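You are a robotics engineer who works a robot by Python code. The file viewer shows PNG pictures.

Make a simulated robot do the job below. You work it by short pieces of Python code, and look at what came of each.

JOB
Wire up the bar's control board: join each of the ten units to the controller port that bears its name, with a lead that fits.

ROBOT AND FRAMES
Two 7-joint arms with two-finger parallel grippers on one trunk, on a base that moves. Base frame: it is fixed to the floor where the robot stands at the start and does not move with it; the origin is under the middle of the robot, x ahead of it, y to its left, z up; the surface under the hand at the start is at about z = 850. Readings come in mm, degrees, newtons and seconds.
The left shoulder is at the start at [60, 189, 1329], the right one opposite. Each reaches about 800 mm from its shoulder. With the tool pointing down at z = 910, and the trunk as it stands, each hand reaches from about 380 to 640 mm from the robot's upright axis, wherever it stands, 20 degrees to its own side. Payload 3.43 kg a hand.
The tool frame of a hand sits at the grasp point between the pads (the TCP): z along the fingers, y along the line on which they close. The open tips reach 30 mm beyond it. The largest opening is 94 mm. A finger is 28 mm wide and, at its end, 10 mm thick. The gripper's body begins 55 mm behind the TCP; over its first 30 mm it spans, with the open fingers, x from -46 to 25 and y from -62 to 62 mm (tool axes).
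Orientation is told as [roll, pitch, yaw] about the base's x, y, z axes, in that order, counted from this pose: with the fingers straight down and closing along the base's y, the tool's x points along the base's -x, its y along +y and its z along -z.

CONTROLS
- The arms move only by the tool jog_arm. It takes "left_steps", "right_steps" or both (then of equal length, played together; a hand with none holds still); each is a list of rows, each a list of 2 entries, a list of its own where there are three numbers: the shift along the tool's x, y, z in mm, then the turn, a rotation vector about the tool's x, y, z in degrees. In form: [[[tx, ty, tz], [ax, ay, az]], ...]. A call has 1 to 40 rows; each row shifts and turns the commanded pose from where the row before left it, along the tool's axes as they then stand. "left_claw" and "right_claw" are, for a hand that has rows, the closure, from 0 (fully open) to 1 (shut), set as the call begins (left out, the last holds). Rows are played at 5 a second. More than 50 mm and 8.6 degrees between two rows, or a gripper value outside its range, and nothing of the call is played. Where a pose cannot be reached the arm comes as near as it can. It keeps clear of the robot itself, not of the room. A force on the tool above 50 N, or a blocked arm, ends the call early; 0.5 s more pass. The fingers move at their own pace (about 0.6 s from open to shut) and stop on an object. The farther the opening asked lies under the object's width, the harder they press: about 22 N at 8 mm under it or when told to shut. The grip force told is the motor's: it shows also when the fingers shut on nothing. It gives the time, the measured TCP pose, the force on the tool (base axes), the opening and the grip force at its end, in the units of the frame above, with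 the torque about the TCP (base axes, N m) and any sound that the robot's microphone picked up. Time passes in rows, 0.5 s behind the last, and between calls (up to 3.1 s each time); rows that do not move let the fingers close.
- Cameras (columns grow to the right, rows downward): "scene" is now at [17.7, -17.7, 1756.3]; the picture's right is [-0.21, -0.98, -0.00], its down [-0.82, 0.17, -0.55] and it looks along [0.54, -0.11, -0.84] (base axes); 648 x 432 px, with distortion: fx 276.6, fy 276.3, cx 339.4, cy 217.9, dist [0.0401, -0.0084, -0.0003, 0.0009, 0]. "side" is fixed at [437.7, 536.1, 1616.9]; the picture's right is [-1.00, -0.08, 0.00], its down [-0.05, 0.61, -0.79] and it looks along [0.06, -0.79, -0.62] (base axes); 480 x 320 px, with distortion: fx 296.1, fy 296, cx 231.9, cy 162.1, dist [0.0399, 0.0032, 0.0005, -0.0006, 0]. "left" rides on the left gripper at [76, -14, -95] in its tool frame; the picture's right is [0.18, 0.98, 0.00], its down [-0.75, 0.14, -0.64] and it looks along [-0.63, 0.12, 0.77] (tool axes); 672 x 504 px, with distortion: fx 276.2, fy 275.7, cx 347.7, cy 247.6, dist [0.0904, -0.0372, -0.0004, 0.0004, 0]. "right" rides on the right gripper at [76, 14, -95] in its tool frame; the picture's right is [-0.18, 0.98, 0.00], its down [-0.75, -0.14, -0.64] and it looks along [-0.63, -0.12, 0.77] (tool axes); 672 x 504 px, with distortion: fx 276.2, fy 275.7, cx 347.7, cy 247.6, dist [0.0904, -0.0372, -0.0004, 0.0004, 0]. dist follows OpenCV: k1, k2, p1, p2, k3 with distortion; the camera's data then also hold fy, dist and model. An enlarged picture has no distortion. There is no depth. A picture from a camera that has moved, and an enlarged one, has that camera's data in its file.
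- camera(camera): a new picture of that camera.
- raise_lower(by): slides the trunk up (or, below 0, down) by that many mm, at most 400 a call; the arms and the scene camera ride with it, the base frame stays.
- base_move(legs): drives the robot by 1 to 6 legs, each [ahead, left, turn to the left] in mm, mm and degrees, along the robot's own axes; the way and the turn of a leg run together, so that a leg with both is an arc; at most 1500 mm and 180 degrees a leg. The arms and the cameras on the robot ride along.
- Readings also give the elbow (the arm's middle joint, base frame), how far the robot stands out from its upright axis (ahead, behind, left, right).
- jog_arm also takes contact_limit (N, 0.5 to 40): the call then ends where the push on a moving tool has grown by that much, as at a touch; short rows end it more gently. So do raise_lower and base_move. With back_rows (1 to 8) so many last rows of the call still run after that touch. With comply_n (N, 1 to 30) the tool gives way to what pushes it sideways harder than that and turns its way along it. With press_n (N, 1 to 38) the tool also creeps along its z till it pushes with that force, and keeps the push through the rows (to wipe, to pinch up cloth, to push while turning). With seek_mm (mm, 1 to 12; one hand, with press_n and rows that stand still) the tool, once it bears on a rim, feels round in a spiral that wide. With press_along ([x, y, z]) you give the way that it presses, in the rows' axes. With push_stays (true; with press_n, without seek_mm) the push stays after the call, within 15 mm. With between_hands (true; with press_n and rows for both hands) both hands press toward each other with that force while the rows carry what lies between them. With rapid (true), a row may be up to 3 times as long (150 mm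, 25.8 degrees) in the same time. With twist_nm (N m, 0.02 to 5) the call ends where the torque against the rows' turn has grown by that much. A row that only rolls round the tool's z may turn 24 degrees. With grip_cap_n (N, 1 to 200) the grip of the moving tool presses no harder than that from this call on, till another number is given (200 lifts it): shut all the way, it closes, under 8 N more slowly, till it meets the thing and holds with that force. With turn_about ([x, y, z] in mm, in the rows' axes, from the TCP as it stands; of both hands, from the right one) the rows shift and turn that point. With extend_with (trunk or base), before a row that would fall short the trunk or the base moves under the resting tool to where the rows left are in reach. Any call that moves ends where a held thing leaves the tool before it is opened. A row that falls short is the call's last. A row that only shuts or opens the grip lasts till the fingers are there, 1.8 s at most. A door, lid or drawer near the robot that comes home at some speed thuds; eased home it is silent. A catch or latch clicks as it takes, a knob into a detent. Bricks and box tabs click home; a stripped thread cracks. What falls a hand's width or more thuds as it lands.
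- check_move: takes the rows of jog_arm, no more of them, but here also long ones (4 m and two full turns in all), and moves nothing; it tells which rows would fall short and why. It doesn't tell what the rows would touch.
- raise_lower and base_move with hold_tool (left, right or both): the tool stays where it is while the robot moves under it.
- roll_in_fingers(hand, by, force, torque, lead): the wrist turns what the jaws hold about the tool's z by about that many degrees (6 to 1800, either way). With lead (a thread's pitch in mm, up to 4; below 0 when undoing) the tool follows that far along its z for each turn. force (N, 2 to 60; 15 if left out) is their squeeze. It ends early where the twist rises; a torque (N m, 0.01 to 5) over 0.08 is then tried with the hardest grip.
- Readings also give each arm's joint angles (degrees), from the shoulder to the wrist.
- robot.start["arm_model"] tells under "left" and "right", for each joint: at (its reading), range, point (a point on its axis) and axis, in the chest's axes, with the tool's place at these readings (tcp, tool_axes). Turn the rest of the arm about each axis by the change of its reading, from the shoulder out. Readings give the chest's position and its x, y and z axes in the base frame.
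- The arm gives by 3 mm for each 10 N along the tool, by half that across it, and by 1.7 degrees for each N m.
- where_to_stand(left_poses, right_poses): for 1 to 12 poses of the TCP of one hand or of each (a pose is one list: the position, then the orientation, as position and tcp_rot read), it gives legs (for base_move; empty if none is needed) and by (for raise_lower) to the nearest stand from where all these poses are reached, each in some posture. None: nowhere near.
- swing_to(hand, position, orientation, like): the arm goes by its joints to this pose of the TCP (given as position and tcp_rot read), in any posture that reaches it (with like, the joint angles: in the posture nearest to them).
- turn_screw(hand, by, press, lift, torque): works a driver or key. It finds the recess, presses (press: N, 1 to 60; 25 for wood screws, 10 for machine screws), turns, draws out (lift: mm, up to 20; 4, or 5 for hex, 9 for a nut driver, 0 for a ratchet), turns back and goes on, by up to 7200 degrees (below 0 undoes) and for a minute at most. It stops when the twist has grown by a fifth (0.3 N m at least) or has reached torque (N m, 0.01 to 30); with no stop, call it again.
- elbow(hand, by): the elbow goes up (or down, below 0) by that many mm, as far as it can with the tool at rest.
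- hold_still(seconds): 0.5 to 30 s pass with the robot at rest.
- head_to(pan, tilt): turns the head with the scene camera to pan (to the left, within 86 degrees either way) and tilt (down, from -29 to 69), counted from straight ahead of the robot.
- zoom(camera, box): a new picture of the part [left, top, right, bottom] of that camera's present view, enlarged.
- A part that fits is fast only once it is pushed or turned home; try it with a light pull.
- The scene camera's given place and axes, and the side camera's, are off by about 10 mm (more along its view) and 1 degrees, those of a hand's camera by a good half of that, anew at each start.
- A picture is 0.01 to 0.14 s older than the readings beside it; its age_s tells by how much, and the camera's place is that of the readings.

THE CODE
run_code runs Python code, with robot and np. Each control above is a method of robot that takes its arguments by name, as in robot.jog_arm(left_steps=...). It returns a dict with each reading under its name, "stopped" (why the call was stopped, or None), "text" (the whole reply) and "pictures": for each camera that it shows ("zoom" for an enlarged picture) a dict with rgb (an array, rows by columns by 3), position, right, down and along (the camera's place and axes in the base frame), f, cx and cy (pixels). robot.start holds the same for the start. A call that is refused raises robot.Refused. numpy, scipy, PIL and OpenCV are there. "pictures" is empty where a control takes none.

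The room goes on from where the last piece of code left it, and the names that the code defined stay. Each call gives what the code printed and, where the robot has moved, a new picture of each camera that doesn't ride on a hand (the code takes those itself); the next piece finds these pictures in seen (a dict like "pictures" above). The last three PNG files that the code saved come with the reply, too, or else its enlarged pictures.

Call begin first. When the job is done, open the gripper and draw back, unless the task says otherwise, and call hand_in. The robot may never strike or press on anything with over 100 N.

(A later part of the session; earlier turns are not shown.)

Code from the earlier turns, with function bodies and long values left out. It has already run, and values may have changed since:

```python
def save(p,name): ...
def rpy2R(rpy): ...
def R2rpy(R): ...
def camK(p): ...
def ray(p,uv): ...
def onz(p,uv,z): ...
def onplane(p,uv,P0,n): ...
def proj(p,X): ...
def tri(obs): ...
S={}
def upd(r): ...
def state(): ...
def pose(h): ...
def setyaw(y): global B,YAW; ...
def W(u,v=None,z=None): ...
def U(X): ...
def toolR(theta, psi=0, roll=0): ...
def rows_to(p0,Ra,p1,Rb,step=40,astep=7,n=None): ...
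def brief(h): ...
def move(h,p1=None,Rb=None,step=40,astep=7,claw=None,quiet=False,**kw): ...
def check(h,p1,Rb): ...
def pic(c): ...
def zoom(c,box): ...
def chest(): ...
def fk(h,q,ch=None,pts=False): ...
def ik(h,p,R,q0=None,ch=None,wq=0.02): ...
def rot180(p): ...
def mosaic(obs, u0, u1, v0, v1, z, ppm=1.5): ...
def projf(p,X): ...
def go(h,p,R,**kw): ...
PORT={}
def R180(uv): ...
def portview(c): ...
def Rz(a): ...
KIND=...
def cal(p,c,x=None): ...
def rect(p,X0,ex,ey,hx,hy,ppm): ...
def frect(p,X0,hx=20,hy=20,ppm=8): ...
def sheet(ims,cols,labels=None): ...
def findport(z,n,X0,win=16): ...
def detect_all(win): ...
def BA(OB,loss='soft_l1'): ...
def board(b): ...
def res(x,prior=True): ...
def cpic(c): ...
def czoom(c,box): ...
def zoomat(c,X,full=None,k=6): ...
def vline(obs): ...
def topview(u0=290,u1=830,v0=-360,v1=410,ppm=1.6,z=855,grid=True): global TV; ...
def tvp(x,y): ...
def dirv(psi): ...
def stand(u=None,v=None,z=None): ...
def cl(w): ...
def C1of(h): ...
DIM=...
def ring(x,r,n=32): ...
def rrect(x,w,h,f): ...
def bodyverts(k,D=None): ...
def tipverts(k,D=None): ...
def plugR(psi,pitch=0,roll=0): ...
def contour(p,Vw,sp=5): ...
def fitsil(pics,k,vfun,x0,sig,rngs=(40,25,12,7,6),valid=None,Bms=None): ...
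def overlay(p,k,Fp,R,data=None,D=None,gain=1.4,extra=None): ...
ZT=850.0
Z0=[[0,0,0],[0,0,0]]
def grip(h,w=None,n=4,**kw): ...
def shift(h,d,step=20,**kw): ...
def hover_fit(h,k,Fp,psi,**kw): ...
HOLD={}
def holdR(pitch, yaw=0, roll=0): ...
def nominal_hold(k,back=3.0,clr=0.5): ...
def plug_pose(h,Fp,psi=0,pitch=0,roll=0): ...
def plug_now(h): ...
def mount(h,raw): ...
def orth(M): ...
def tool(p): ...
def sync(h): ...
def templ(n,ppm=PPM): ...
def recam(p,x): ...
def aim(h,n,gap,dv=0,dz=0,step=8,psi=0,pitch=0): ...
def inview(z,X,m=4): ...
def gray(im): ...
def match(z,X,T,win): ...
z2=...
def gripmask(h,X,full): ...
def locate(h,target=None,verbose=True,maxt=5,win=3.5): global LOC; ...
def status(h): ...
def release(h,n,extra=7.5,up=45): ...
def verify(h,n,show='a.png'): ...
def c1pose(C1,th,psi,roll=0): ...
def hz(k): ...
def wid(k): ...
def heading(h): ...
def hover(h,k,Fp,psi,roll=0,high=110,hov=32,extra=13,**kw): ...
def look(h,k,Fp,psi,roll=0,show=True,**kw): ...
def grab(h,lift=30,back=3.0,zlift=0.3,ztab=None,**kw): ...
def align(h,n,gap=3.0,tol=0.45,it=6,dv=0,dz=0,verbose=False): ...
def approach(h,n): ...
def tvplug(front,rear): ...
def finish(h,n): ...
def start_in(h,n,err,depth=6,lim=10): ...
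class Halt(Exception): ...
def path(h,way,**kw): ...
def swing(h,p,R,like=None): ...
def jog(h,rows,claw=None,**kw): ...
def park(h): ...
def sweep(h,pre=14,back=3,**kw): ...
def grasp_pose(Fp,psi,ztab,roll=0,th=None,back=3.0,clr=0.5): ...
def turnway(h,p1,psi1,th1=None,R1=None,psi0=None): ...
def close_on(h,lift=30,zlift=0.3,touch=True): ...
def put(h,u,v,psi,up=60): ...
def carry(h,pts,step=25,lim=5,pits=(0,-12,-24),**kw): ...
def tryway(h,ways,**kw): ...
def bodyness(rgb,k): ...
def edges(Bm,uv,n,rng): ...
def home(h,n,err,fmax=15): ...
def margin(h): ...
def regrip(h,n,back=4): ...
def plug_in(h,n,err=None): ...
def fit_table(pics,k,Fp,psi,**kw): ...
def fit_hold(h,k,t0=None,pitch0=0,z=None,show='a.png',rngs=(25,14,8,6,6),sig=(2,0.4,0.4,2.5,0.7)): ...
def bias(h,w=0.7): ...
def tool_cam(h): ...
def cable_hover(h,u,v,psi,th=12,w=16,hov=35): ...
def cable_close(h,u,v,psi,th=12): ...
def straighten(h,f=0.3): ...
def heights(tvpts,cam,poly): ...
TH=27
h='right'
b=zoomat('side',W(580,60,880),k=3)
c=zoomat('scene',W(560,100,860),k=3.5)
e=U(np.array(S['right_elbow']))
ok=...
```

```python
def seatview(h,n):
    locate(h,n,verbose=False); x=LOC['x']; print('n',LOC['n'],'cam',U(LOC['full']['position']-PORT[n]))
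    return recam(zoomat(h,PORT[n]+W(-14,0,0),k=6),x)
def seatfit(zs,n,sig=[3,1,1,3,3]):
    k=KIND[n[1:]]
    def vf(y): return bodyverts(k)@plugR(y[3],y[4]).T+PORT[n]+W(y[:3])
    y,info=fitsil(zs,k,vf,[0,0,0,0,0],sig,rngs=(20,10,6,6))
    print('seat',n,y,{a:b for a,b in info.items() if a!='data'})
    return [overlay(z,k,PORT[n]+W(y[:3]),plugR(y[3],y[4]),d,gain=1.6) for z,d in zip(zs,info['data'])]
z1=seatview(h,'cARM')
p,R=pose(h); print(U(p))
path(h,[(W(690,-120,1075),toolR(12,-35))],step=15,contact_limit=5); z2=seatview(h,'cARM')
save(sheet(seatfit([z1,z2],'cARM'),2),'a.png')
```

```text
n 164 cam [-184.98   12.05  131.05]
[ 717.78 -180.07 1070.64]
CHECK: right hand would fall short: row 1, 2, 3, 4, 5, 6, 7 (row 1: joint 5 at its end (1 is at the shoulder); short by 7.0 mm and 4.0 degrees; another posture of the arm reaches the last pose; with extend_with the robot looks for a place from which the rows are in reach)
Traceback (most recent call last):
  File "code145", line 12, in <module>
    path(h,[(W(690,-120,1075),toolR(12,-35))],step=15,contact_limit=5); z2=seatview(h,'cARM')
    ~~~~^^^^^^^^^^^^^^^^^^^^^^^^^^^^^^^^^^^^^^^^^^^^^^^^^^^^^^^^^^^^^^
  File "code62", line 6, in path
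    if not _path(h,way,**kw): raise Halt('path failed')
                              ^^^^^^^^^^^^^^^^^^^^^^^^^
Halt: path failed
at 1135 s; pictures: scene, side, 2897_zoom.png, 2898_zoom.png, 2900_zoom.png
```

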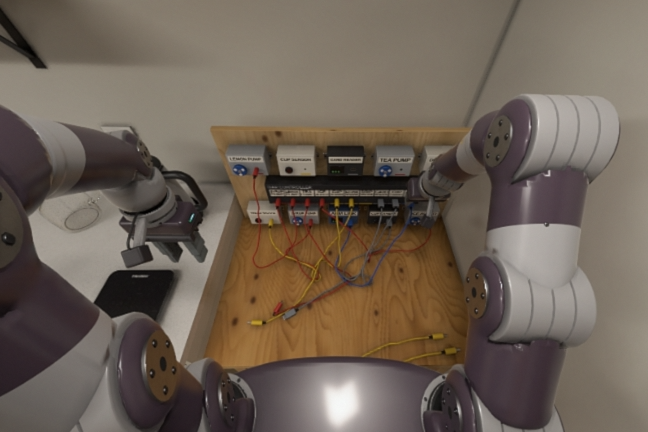

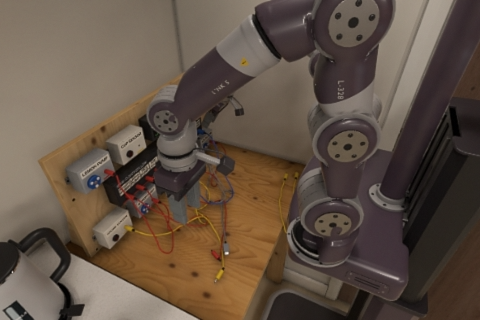

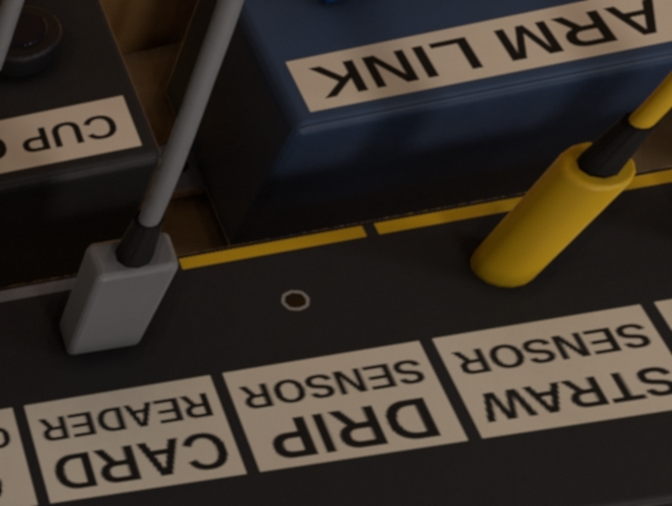

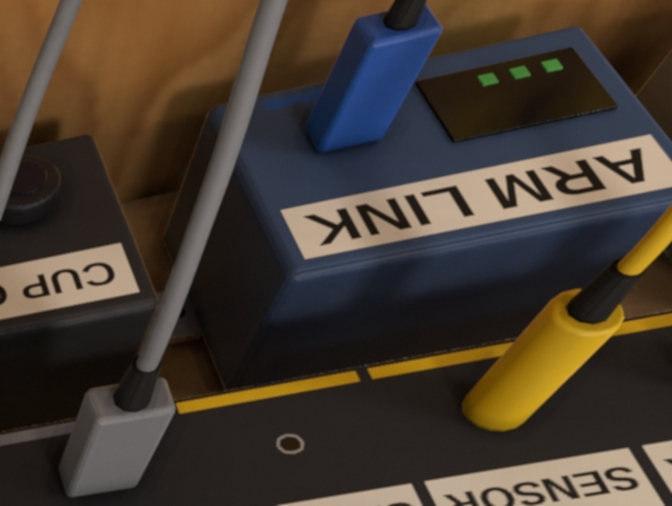

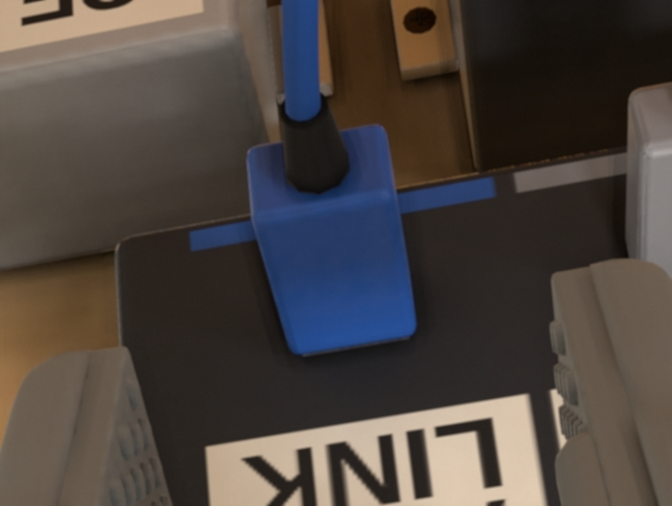

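```python
def repush(h,n,gap=1.0,fmax=18):
    k=KIND[n[1:]]; HOLD[h]=dict(k=k,t=nominal_hold(k)+holdR(0)@np.array([0.5,0,0.3]),R=holdR(0),x=np.zeros(6))
    grip(h,wid(k)+7,n=3); locate(h,n,verbose=False)
    p,R=plug_pose(h,PORT[n]+W(-gap,0,0))
    path(h,[(p+W(-8,0,16),R)],step=10,contact_limit=5); jog(h,[Z0]); locate(h,n,verbose=False)
    move(h,p+W(-2,0,4),R,step=4,quiet=True,contact_limit=4); locate(h,n,verbose=False)
    move(h,p,R,step=2,quiet=True,contact_limit=4); e=locate(h,n,verbose=False); print('at',e)
    Lt=DIM[k]['Lt']; d=np.array([Lt-gap,0,0])-e
    if np.linalg.norm(d)>0.6: shift(h,W(d),step=2,contact_limit=4); e=locate(h,n,verbose=False); print('at',e)
    grip(h,n=5); e=locate(h,n,verbose=False); print('gripped',S[h+'_width'],e,U(S[h+'_force']))
    for i in range(8):
        F=U(S[h+'_force']); r=shift(h,W(1.5,np.clip(F[1]*0.08,-.4,.4),np.clip(F[2]*0.1,-.4,.4)),step=0.75,contact_limit=10); jog(h,[Z0,Z0]); F=U(S[h+'_mean force'])
        e=locate(h,n,verbose=False,maxt=3); print('  push',e,'F',F,'snap' in r['text'])
        if F[0]<-fmax: break
    finish(h,n)
repush(h,'cARM',1.3)
```

```text
right uvz=[ 743.85 -186.14 1039.4 ] rpy=[  0.  -27.2 -21.8] F=[0.74 0.3  0.2 ] w=23.7 g=0.1 q=[   5.   46.   -5.  105. -163.   -8.  159.] stop=None
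at [10.04  0.05  0.28]
at [11.05 -0.66 -0.72]
gripped 15.9 [10.99 -0.1  -0.75] [-0.95  1.56 -0.1 ]
  push [11.01 -0.06 -0.77] F [-4.65  0.97  0.53] False
  push [11.04 -0.03 -0.76] F [-6.59  0.57 -0.2 ] False
  push [11.06 -0.   -0.77] F [-8.54  0.37  0.16] False
  push [11.13  0.04 -0.79] F [-10.49   0.63   2.38] False
  >> right hand out of reach, approached as far as the arm can: row 2 (row 2: joint 5 at its end (1 is at the shoulder); short by 3.0 mm and 0.0 degrees)
  push [11.14  0.05 -0.78] F [-8.74  0.38  1.92] False
  push [11.19  0.1  -0.81] F [-11.74   0.31   4.44] False
  push [11.23  0.11 -0.83] F [-15.31   1.09   3.  ] False
  push [11.3   0.14 -0.82] F [-16.57  -0.93   2.06] False
   F [-10.36   0.6   -0.8 ] T [ 0.01  0.33 -0.04] w 15.9 stop False
   F [0.71 0.93 0.6 ] T [-0.02  0.01 -0.01] w 23.9 stop False
seat cARM [-0.65 -0.01  0.51  0.18  0.64] {'n': 132, 'tot': 137, 'inl': 116, 'med': 0.5266004453817295}
at 1159 s; pictures: scene, side, a.png
```

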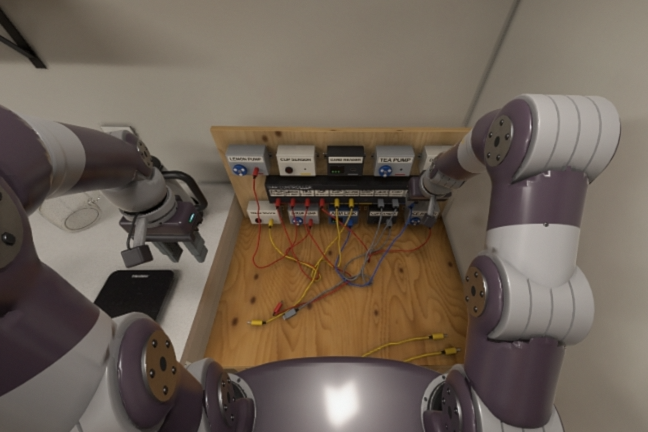

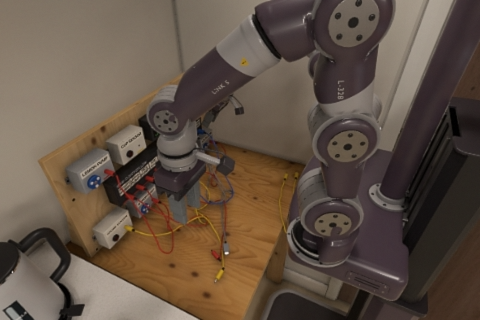

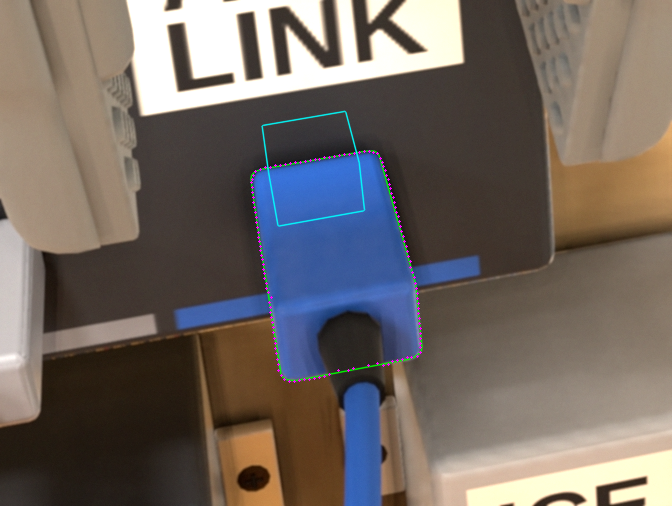

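```python
z1=seatview(h,'cARM'); save(rot180(z1),'c.png')
park('right'); stand(130,35,1185)
path(h,[(W(600,-170,1100),toolR(20)),(W(690,-183,1060),toolR(27))],step=25,claw=cl(9.8),contact_limit=5)
z2=seatview(h,'cARM'); save(sheet(seatfit([z1,z2],'cARM'),2),'a.png')
```

```text
n 167 cam [-183.78    9.73  133.78]
right uvz=[ 590.06  -60.41 1088.  ] rpy=[ -0.1 -27.4 -21.9] F=[-0.04  0.09 -0.3 ] w=37.0 g=0.1 q=[ -18.   24.   -8.  140. -104.    8.  121.] stop=None
right uvz=[ 534.23  -59.44 1145.2 ] rpy=[  0.1   0.2 -21.8] F=[ 0.17 -1.23  0.3 ] w=37.0 g=0.0 q=[-16.  21. -15. 129.   0.  45.  16.] stop=None
right uvz=[ 477.83 -213.76 1187.8 ] rpy=[ -0.1  -0.1 -21.7] F=[0.28 0.11 0.5 ] w=37.0 g=0.0 q=[ 14.   6. -15. 137.  -0.  51. -14.] stop=None
stand [130.14  36.24   0.  ] -21.7 chest z 1184.5
right uvz=[ 687.89 -181.36 1059.3 ] rpy=[  0.3 -26.8 -21.8] F=[-0.3  -0.33  0.  ] w=10.0 g=0.0 q=[  4.  38.  -7. 110.  10.  13. -13.] stop=None
n 166 cam [-213.35   10.57  121.67]
seat cARM [-1.76 -0.05  1.29 -0.14  0.54] {'n': 223, 'tot': 255, 'inl': 188, 'med': 0.4916635409737459}
at 1179 s; pictures: scene, side, c.png, a.png
```

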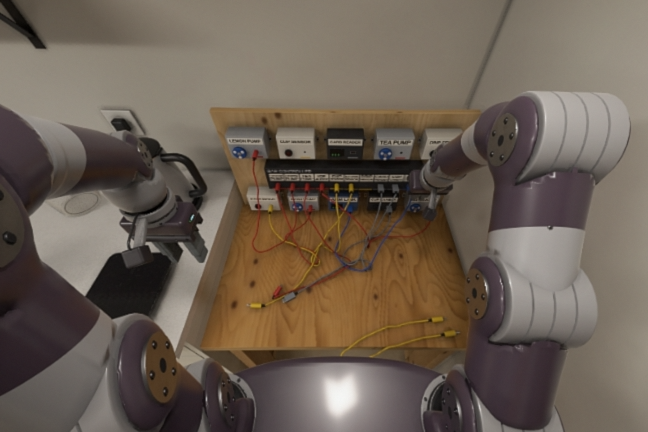

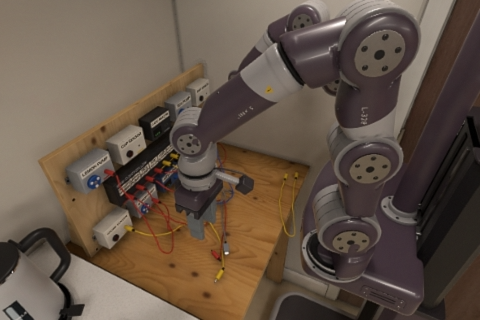

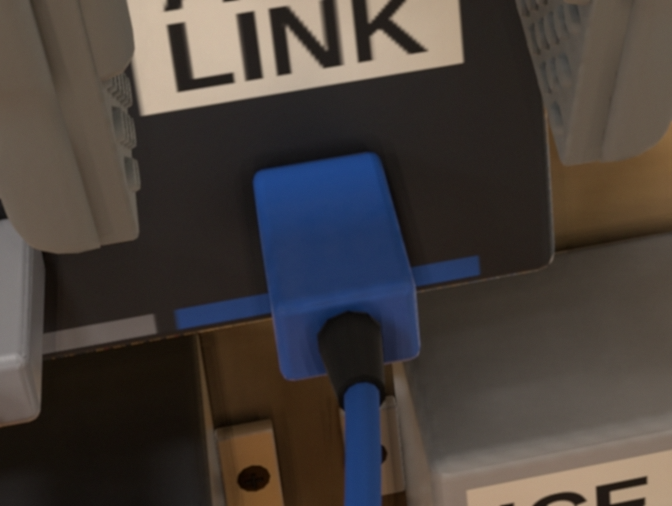

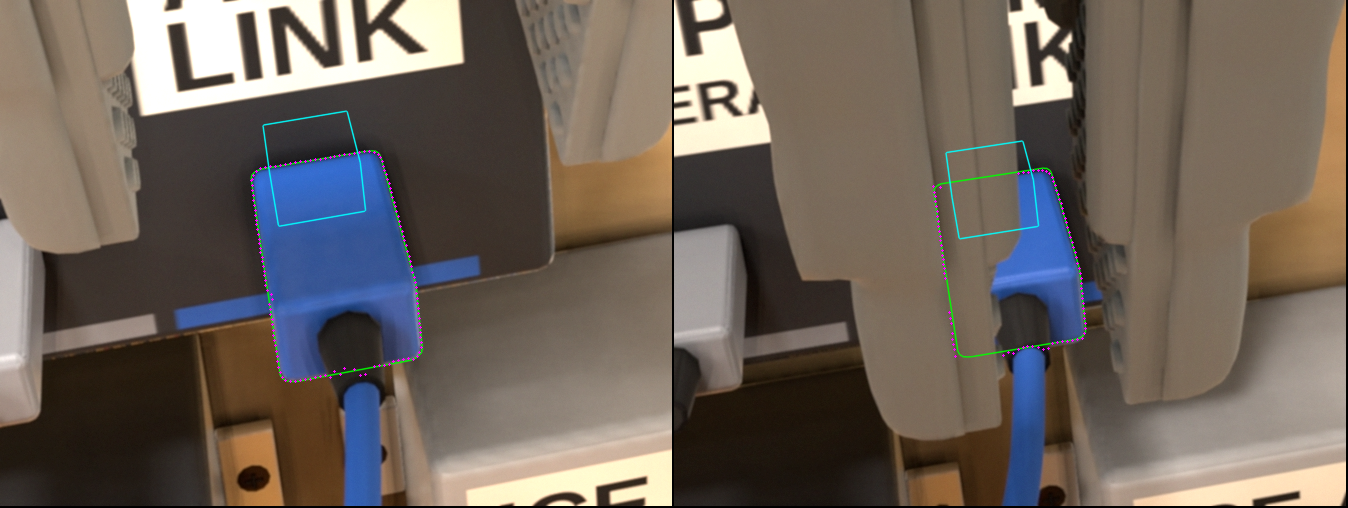

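```python
def C2now(h):
    p,R=pose(h); return p+R@np.array([-14,0,30.])
def thumb(h,n,fmax=20,gap=9.8):
    k=KIND[n[1:]]; L=DIM[k]['L']; R=toolR(27); at=lambda du,dz: PORT[n]+W(-L+du,0,dz)-R@np.array([-14,0,30.])
    grip(h,gap,n=3); locate(h,n,verbose=False)
    path(h,[(at(-7,24),R)],step=10,contact_limit=5); jog(h,[Z0]); locate(h,n,verbose=False)
    move(h,at(-6,14),R,step=4,quiet=True,contact_limit=4); jog(h,[Z0]); locate(h,n,verbose=False)
    move(h,at(-5,-1),R,step=3,quiet=True,contact_limit=4); jog(h,[Z0]); locate(h,n,verbose=False); e=U(C2now(h)-PORT[n])+[L,0,0]; print('corner',e,U(S[h+'_force']))
    if abs(e[1])>0.5: shift(h,W(0,-e[1],0),step=1,contact_limit=4)
    shift(h,W(9,0,0),step=1,contact_limit=3)
    for i in range(8):
        jog(h,[Z0,Z0]); F=U(S[h+'_mean force']); locate(h,n,verbose=False,maxt=3); print('  ',U(C2now(h)-PORT[n])+[L,0,0],'F',F)
        if F[0]<-fmax: break
        r=shift(h,W(1.6,0,0),step=0.8,contact_limit=10)
    shift(h,W(-12,0,0),step=3); shift(h,W(-8,0,40),step=10); grip(h,wid(k)+20,n=3); verify(h,n)
thumb(h,'cARM')
```

```text
right uvz=[ 722.48 -181.43 1039.6 ] rpy=[  0.3 -26.8 -21.9] F=[-0.3  -0.33  0.3 ] w=10.0 g=0.0 q=[  4.  45.  -8. 102.   8.  15. -11.] stop=None
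corner [-5.13 -0.08 -1.39] [ 0.2  -0.24  0.3 ]
  >> stopped in row 7 (right hand): touch
   [-1.09  0.01 -3.15] F [-0.84  0.14 -0.12]
   [-0.92  0.44 -3.18] F [-5.08  0.06  0.35]
   [-0.85  0.07 -3.01] F [-6.76 -0.54 -0.37]
   [-0.74  0.08 -3.07] F [-10.01  -0.17  -0.43]
   [-0.67  0.04 -2.53] F [-13.51  -0.06  -1.63]
   [-0.61  0.05 -2.6 ] F [-15.6    0.    -0.73]
   [-0.54  0.08 -2.64] F [-19.28  -0.09  -0.72]
   [-0.48  0.07 -2.73] F [-22.94  -0.04  -0.43]
seat cARM [-0.3   0.03  0.52  0.28  0.03] {'n': 132, 'tot': 136, 'inl': 107, 'med': 0.506407151971279}
at 1200 s; pictures: scene, side, a.png
```

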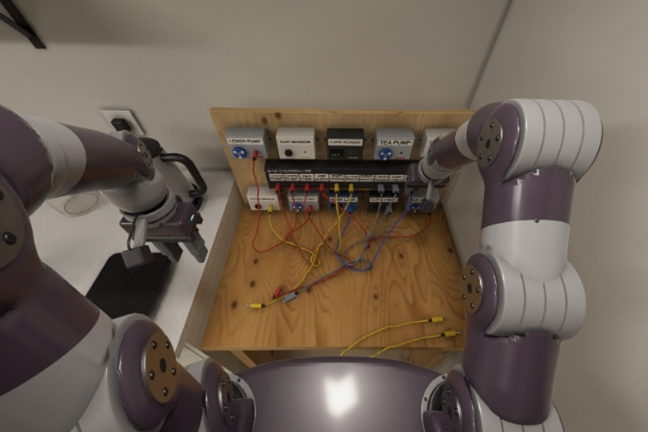

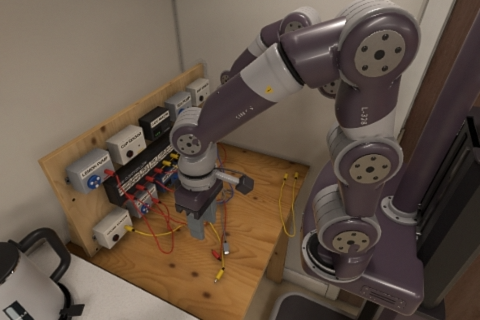

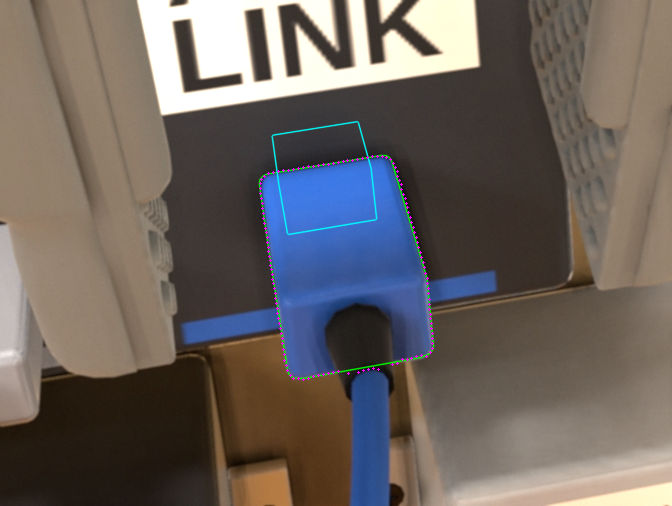

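```python
park('right'); stand(70,35,1240)
M=topview(290,830,-340,400,1.7); save(M,'b.png')
```

```text
right uvz=[ 587.89  -60.09 1089.3 ] rpy=[  0.1 -26.7 -21.9] F=[-0.41 -0.59 -0.2 ] w=36.5 g=0.0 q=[-16.  17.   4. 124. -38.  12.  52.] stop=None
right uvz=[ 501.41  -59.51 1115.9 ] rpy=[ -0.2  -0.3 -21.9] F=[-0.04  1.17 -0.2 ] w=36.5 g=0.0 q=[-16.  15.  -4. 124.  -0.  45.  17.] stop=None
right uvz=[ 439.85 -213.31 1158.5 ] rpy=[  0.1   0.3 -21.9] F=[-0.02 -0.22 -0.2 ] w=36.5 g=0.1 q=[ 14.   1.  -5. 133.   0.  52. -14.] stop=None
stand [66.67 32.32  0.  ] -21.7 chest z 1240.5
at 1210 s; pictures: scene, side, b.png
```

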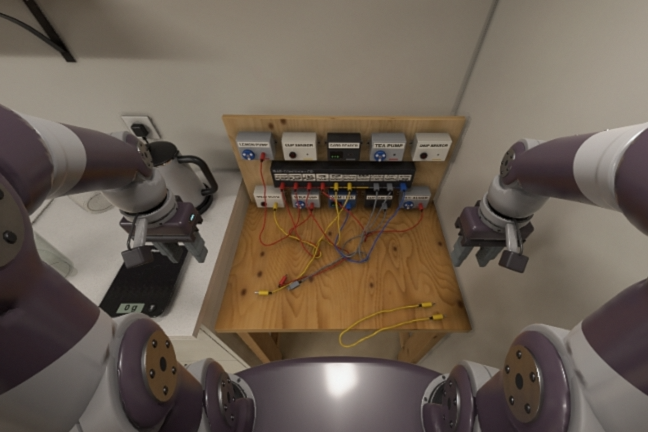

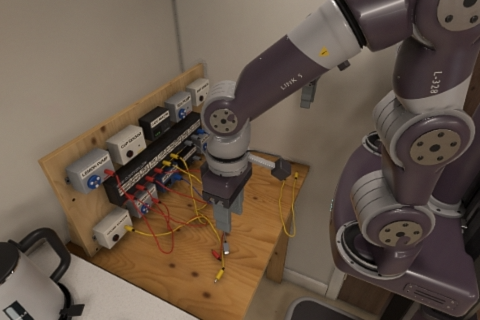

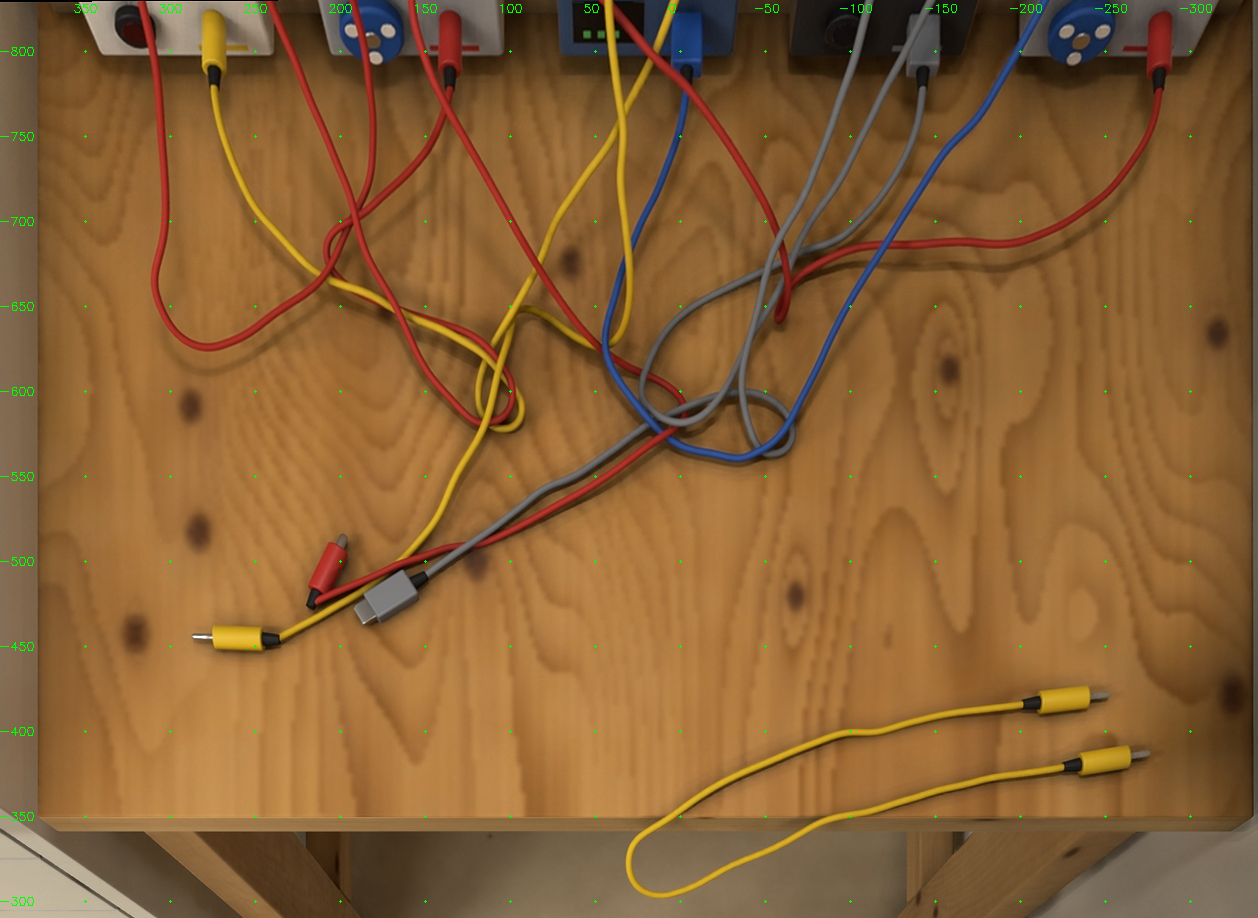

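```python
def hov2(h,k,Fp,psi,extra=None,back=3.0,hov=32):
    extra=(9 if k in('gry','blu') else 13) if extra is None else extra
    pg,Rg=grasp_pose(Fp,psi,ZT,back=back); sg=1 if h=='right' else -1
    ways=[turnway(h,pg+W(du,sg*dv,dz),psi,th1=min(th,TH))+[(pg+[0,0,75],Rg),(pg+[0,0,hov],Rg)] for du,dv,dz,th in((0,30,120,27),(30,30,130,15),(60,30,110,10),(0,0,110,27))]
    tryway(h,ways,claw=cl(wid(k)+extra))
    r=look(h,k,Fp,psi); print(U(r[0]),r[1],'elbow',U(np.array(S[h+'_elbow']))); return r
Fp,psi=tvplug((1089,697),(1041,702)); print(U(Fp),psi)
h='right'; hov2(h,'yel',Fp,psi)
```

```text
[ 420.   -240.59  855.  ] -84.05313694602657
right uvz=[ 417.92 -210.97  918.  ] rpy=[  -0.3  -27.1 -105.8] F=[-0.52 -0.32  0.1 ] w=25.7 g=0.1 q=[ -7.  16.  72.  82. -71.  29. 160.] stop=None
fit [ 419.58 -237.88    0.04  -83.35   -0.42] {'n': 96, 'tot': 97, 'inl': 81, 'med': 0.6394138708472125}
[ 419.58 -237.88  856.42] -83.34982071987889 elbow [ 332.43 -125.48 1360.3 ]
at 1214 s; pictures: scene, side, a.png
```

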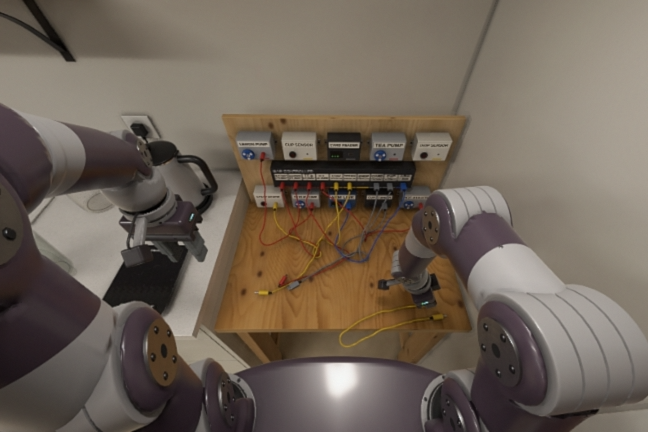

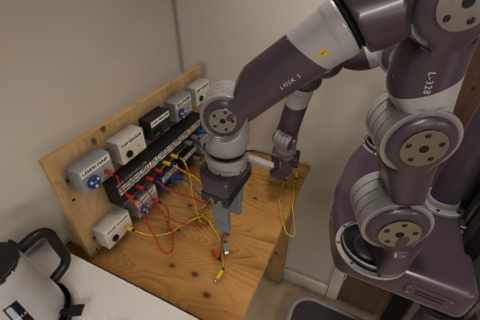

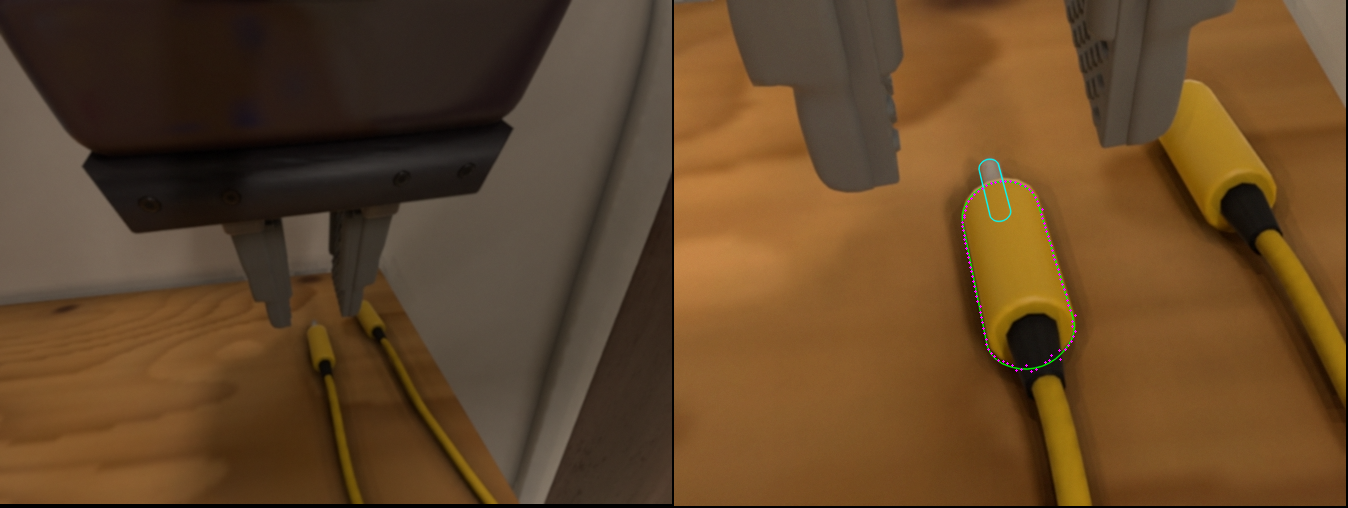

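```python
ok=grab(h,back=3); print(ok)
if ok:
    bias(h); straighten(h)
    carry(h,[(540,-225,905,-60),(610,-170,985,-20)],step=20)
```

```text
fit [ 417.62 -236.84    0.14  -83.65   -0.99] {'n': 95, 'tot': 95, 'inl': 62, 'med': 0.5873851165243944}
right uvz=[ 418.43 -208.72  889.5 ] rpy=[   0.2  -27.3 -105.4] F=[ 1.04  0.09 -0.3 ] w=25.7 g=0.1 q=[ -8.  18.  79.  73. -72.  29. 162.] stop=None err 4.3mm 0.4deg
  >> stopped in row 8 (right hand): touch
touch True [ 415.75 -208.74  849.52]
hold vs nominal (axial,lat,up) [-0.26  1.64  1.33] pitch,yaw,roll [-2.35 -0.06  0.  ] {'n': 136, 'tot': 138, 'inl': 111, 'med': 0.5653779516808257}
grip 11.9 22.0 [ 0.74 -0.24 -0.4 ]
hold vs nominal (axial,lat,up) [ 0.11 -0.22  1.44] pitch,yaw,roll [-3.32 -0.53  0.  ] {'n': 48, 'tot': 136, 'inl': 34, 'med': 0.6436312545321681}
True
hold now [ 0.96 -0.28  0.96] margin 4.30072423245773
right uvz=[ 580.05 -157.22 1012.4 ] rpy=[  0.4 -30.6 -41.7] F=[ 0.24  0.2  -1.1 ] w=11.9 g=22.2 q=[ -5.  12.  60.  80. -90.  12. 111.] stop=None
at 1232 s; pictures: scene, side, a.png
```

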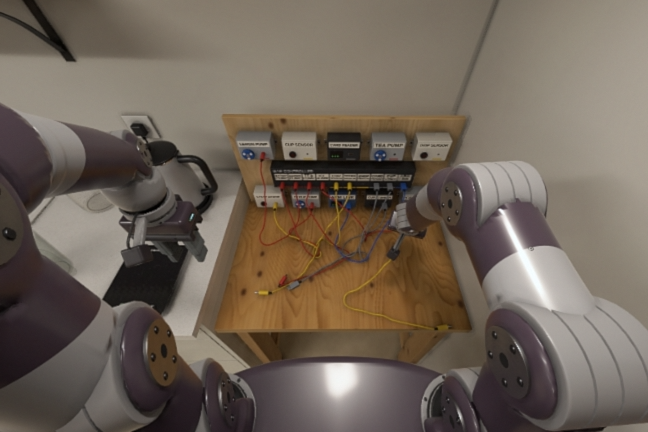

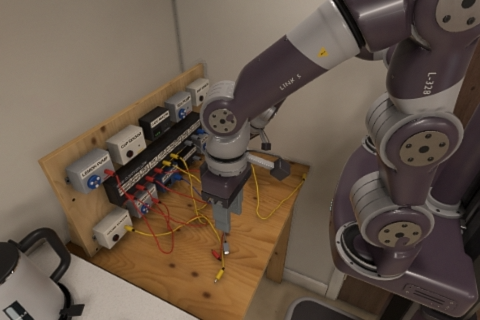

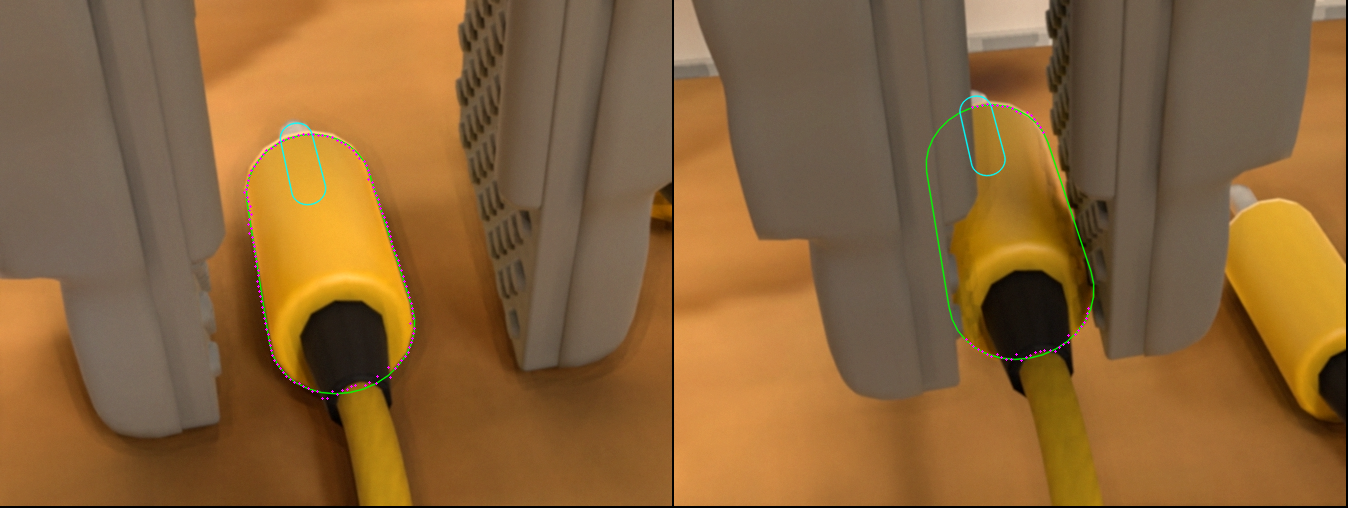

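```python
M=topview(300,560,-340,60,2.6); save(M,'b.png')
```

```text
at 1232 s; pictures: b.png
```

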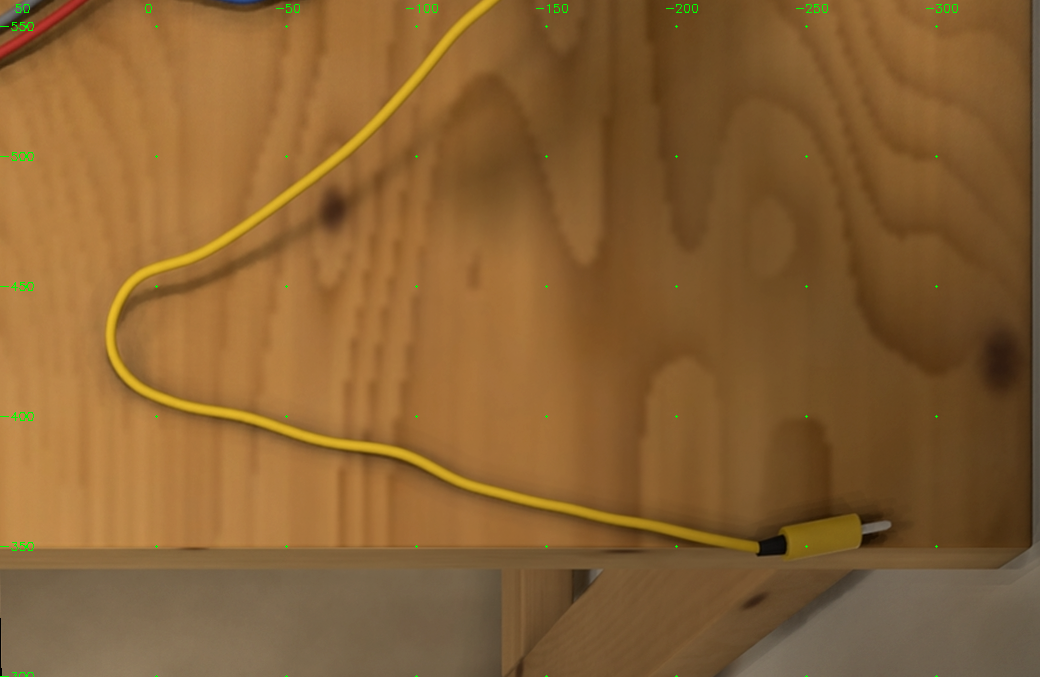

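```python
carry(h,[(600,-70,990,-10)],step=10,pits=(0,))
M=topview(300,560,-340,160,2.2); save(M,'b.png')
```

```text
right uvz=[ 569.    -64.29 1014.2 ] rpy=[ -0.1 -29.8 -31.3] F=[0.28 0.11 0.5 ] w=11.9 g=22.3 q=[-17.  13.  58.  81. -85.  13. 109.] stop=None
at 1236 s; pictures: scene, side, b.png
```

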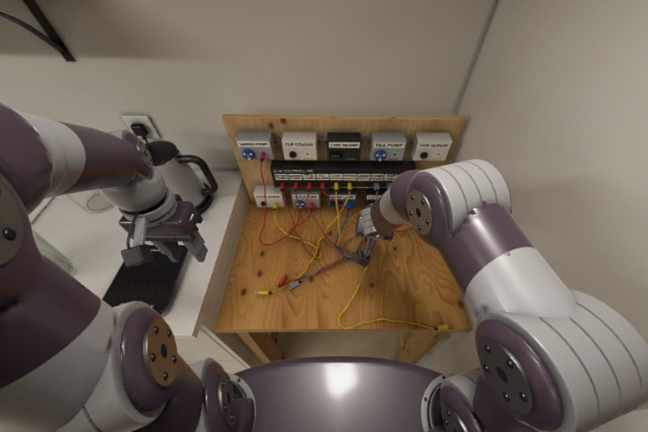

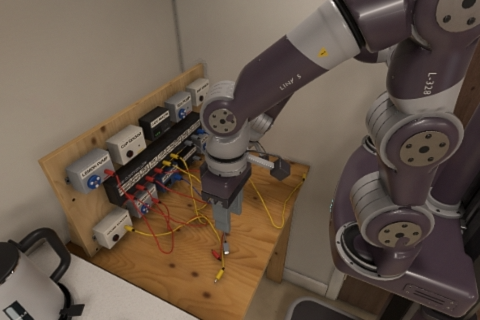

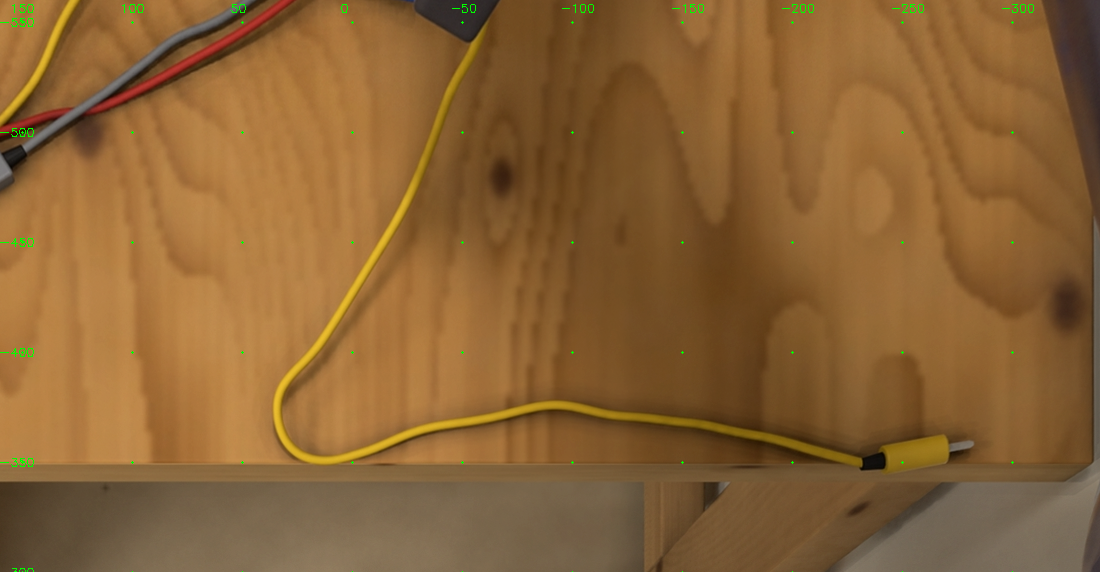

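```python
carry(h,[(600,30,1020,0),(600,130,1080,15)],step=10,pits=(0,-12))
M=topview(300,560,-340,160,2.2); save(M,'b.png')
```

```text
right uvz=[ 571.11  120.03 1105.2 ] rpy=[ -0.1 -30.7  -6.6] F=[0.19 1.15 0.  ] w=11.9 g=22.0 q=[-36.  32.  12.  96. -44.  15.  61.] stop=None
at 1246 s; pictures: scene, side, b.png
```

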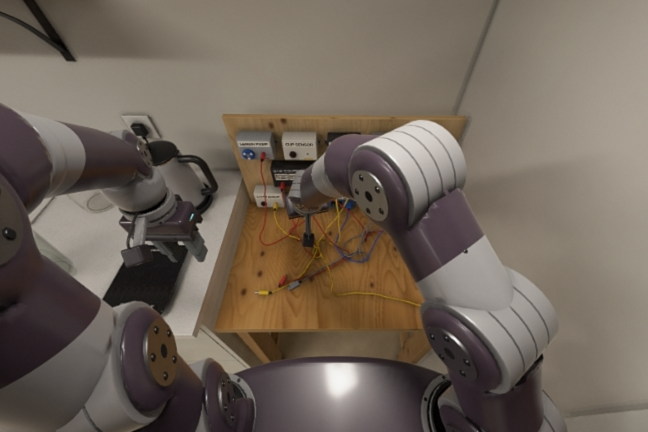

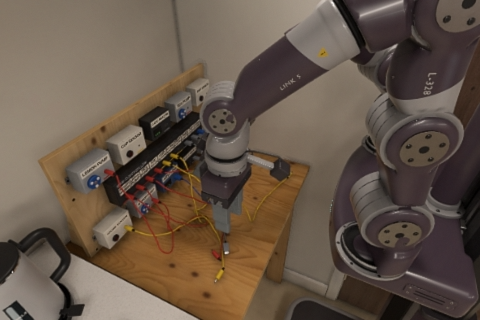

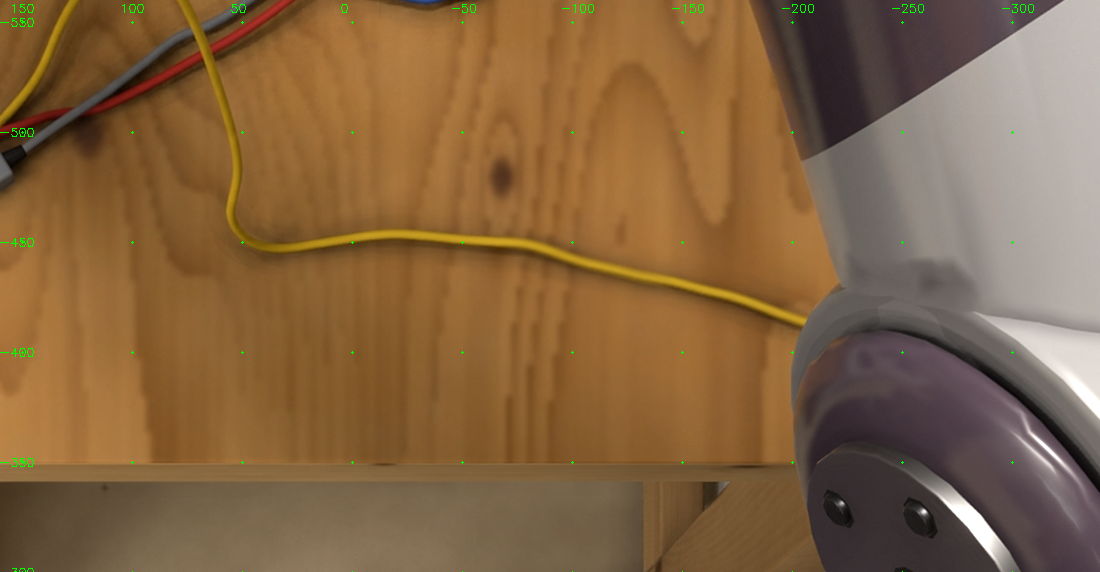

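```python
carry(h,[(590,0,1070,0)],step=15,pits=(0,-12))
stand(135,35,1195)
carry(h,[(680,-45,1012,0),(718,-48,999,0)],step=15)
b=zoomat('side',W(420,-180,860),k=3); save(b['rgb'],'c.png')
ok=plug_in(h,'cDRIP'); print(ok)
```

```text
right uvz=[ 558.61    1.12 1096.3 ] rpy=[ -0.2 -30.3 -21.6] F=[-0.43 -0.28 -0.9 ] w=11.9 g=22.2 q=[-25.  16.  29. 101. -65.  14.  86.] stop=None
stand [135.14  40.71   0.  ] -22.1 chest z 1196.8
right uvz=[ 684.89  -44.94 1022.  ] rpy=[ -0.3 -30.2 -21.8] F=[ 0.37  0.69 -0.6 ] w=11.9 g=22.1 q=[-16.  28.  23.  95. -64.   9.  77.] stop=None
right uvz=[ 718.15  -48.14 1019.1 ] rpy=[  0.3 -30.5 -21.5] F=[ 0.22 -0.02 -0.1 ] w=11.9 g=22.2 q=[-14.  40.   8.  96. -50.   8.  62.] stop=None
loc 164/164/235 rms 0.06 corr [ 0.1  -0.    0.05] [0.03 0.56 0.79] sd [0.02 0.02 0.01] | tip-port [-17.62  -1.06  -0.43] ypr [0.2  0.21 0.26]
aligned 1 n 156 sd [0.02 0.02 0.01] [-3.61 -0.14 -0.01] [ 0.2  -0.02  0.21]
start [ 4.33 -0.14  0.26] F [-4.47  1.23 -0.6 ] stopped False n 165
  push [ 4.81 -0.14  0.25] F [-7.09  1.58  0.2 ] snap False
  push [ 6.69 -0.4  -0.25] F [-13.93   1.98   1.3 ] snap False
  >> heard: snap
  push [11.18 -0.12  0.28] F [-11.98   1.14   2.  ] snap True
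  push [11.21 -0.12  0.27] F [-15.3    1.64   1.  ] snap True
   F [-9.27  1.9   1.5 ] T [0.07 0.31 0.11] w 11.9 stop False
   F [-0.02  0.32 -0.6 ] T [-0.02 -0.02  0.03] w 20.2 stop False
seat cDRIP [0.05 0.25 0.38 0.6  1.45] {'n': 112, 'tot': 113, 'inl': 65, 'med': 1.1528667477925114}
True
at 1280 s; pictures: scene, side, c.png, a.png
```

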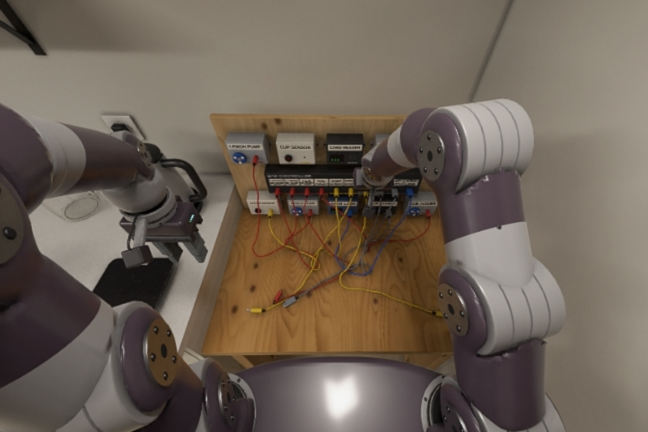

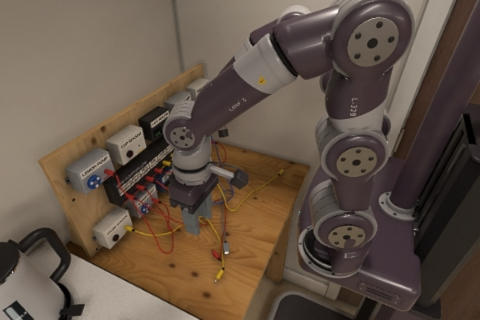

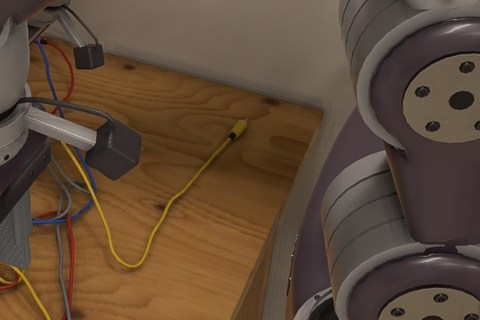

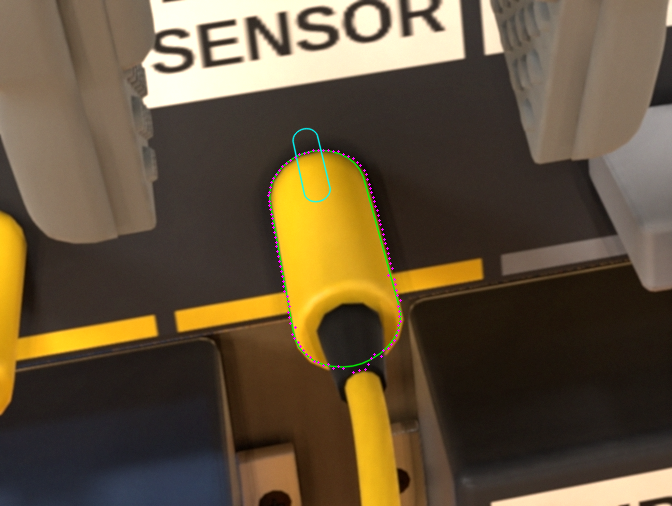

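```python
park('right'); stand(90,35,1240)
M=topview(330,830,-340,400,1.7); save(M,'b.png')
```

```text
right uvz=[ 589.64  -50.99 1090.6 ] rpy=[  0.2 -30.3 -21.5] F=[-0.02 -0.22 -0.4 ] w=32.5 g=0.1 q=[-19.   6.  25. 116. -64.  10.  80.] stop=None
right uvz=[ 509.45  -61.04 1126.1 ] rpy=[ -0.1   0.  -22.1] F=[-0.97  0.26  0.2 ] w=32.5 g=0.0 q=[-16.  13.   1. 121.  -0.  45.  17.] stop=None
right uvz=[ 446.56 -213.11 1165.1 ] rpy=[ -0.2   0.1 -21.6] F=[0.85 0.56 0.2 ] w=32.5 g=0.2 q=[ 14.  -2.  -0. 131.  -0.  51. -14.] stop=None
stand [94.06 34.11  0.  ] -21.6 chest z 1237.1
at 1288 s; pictures: scene, side, b.png
```

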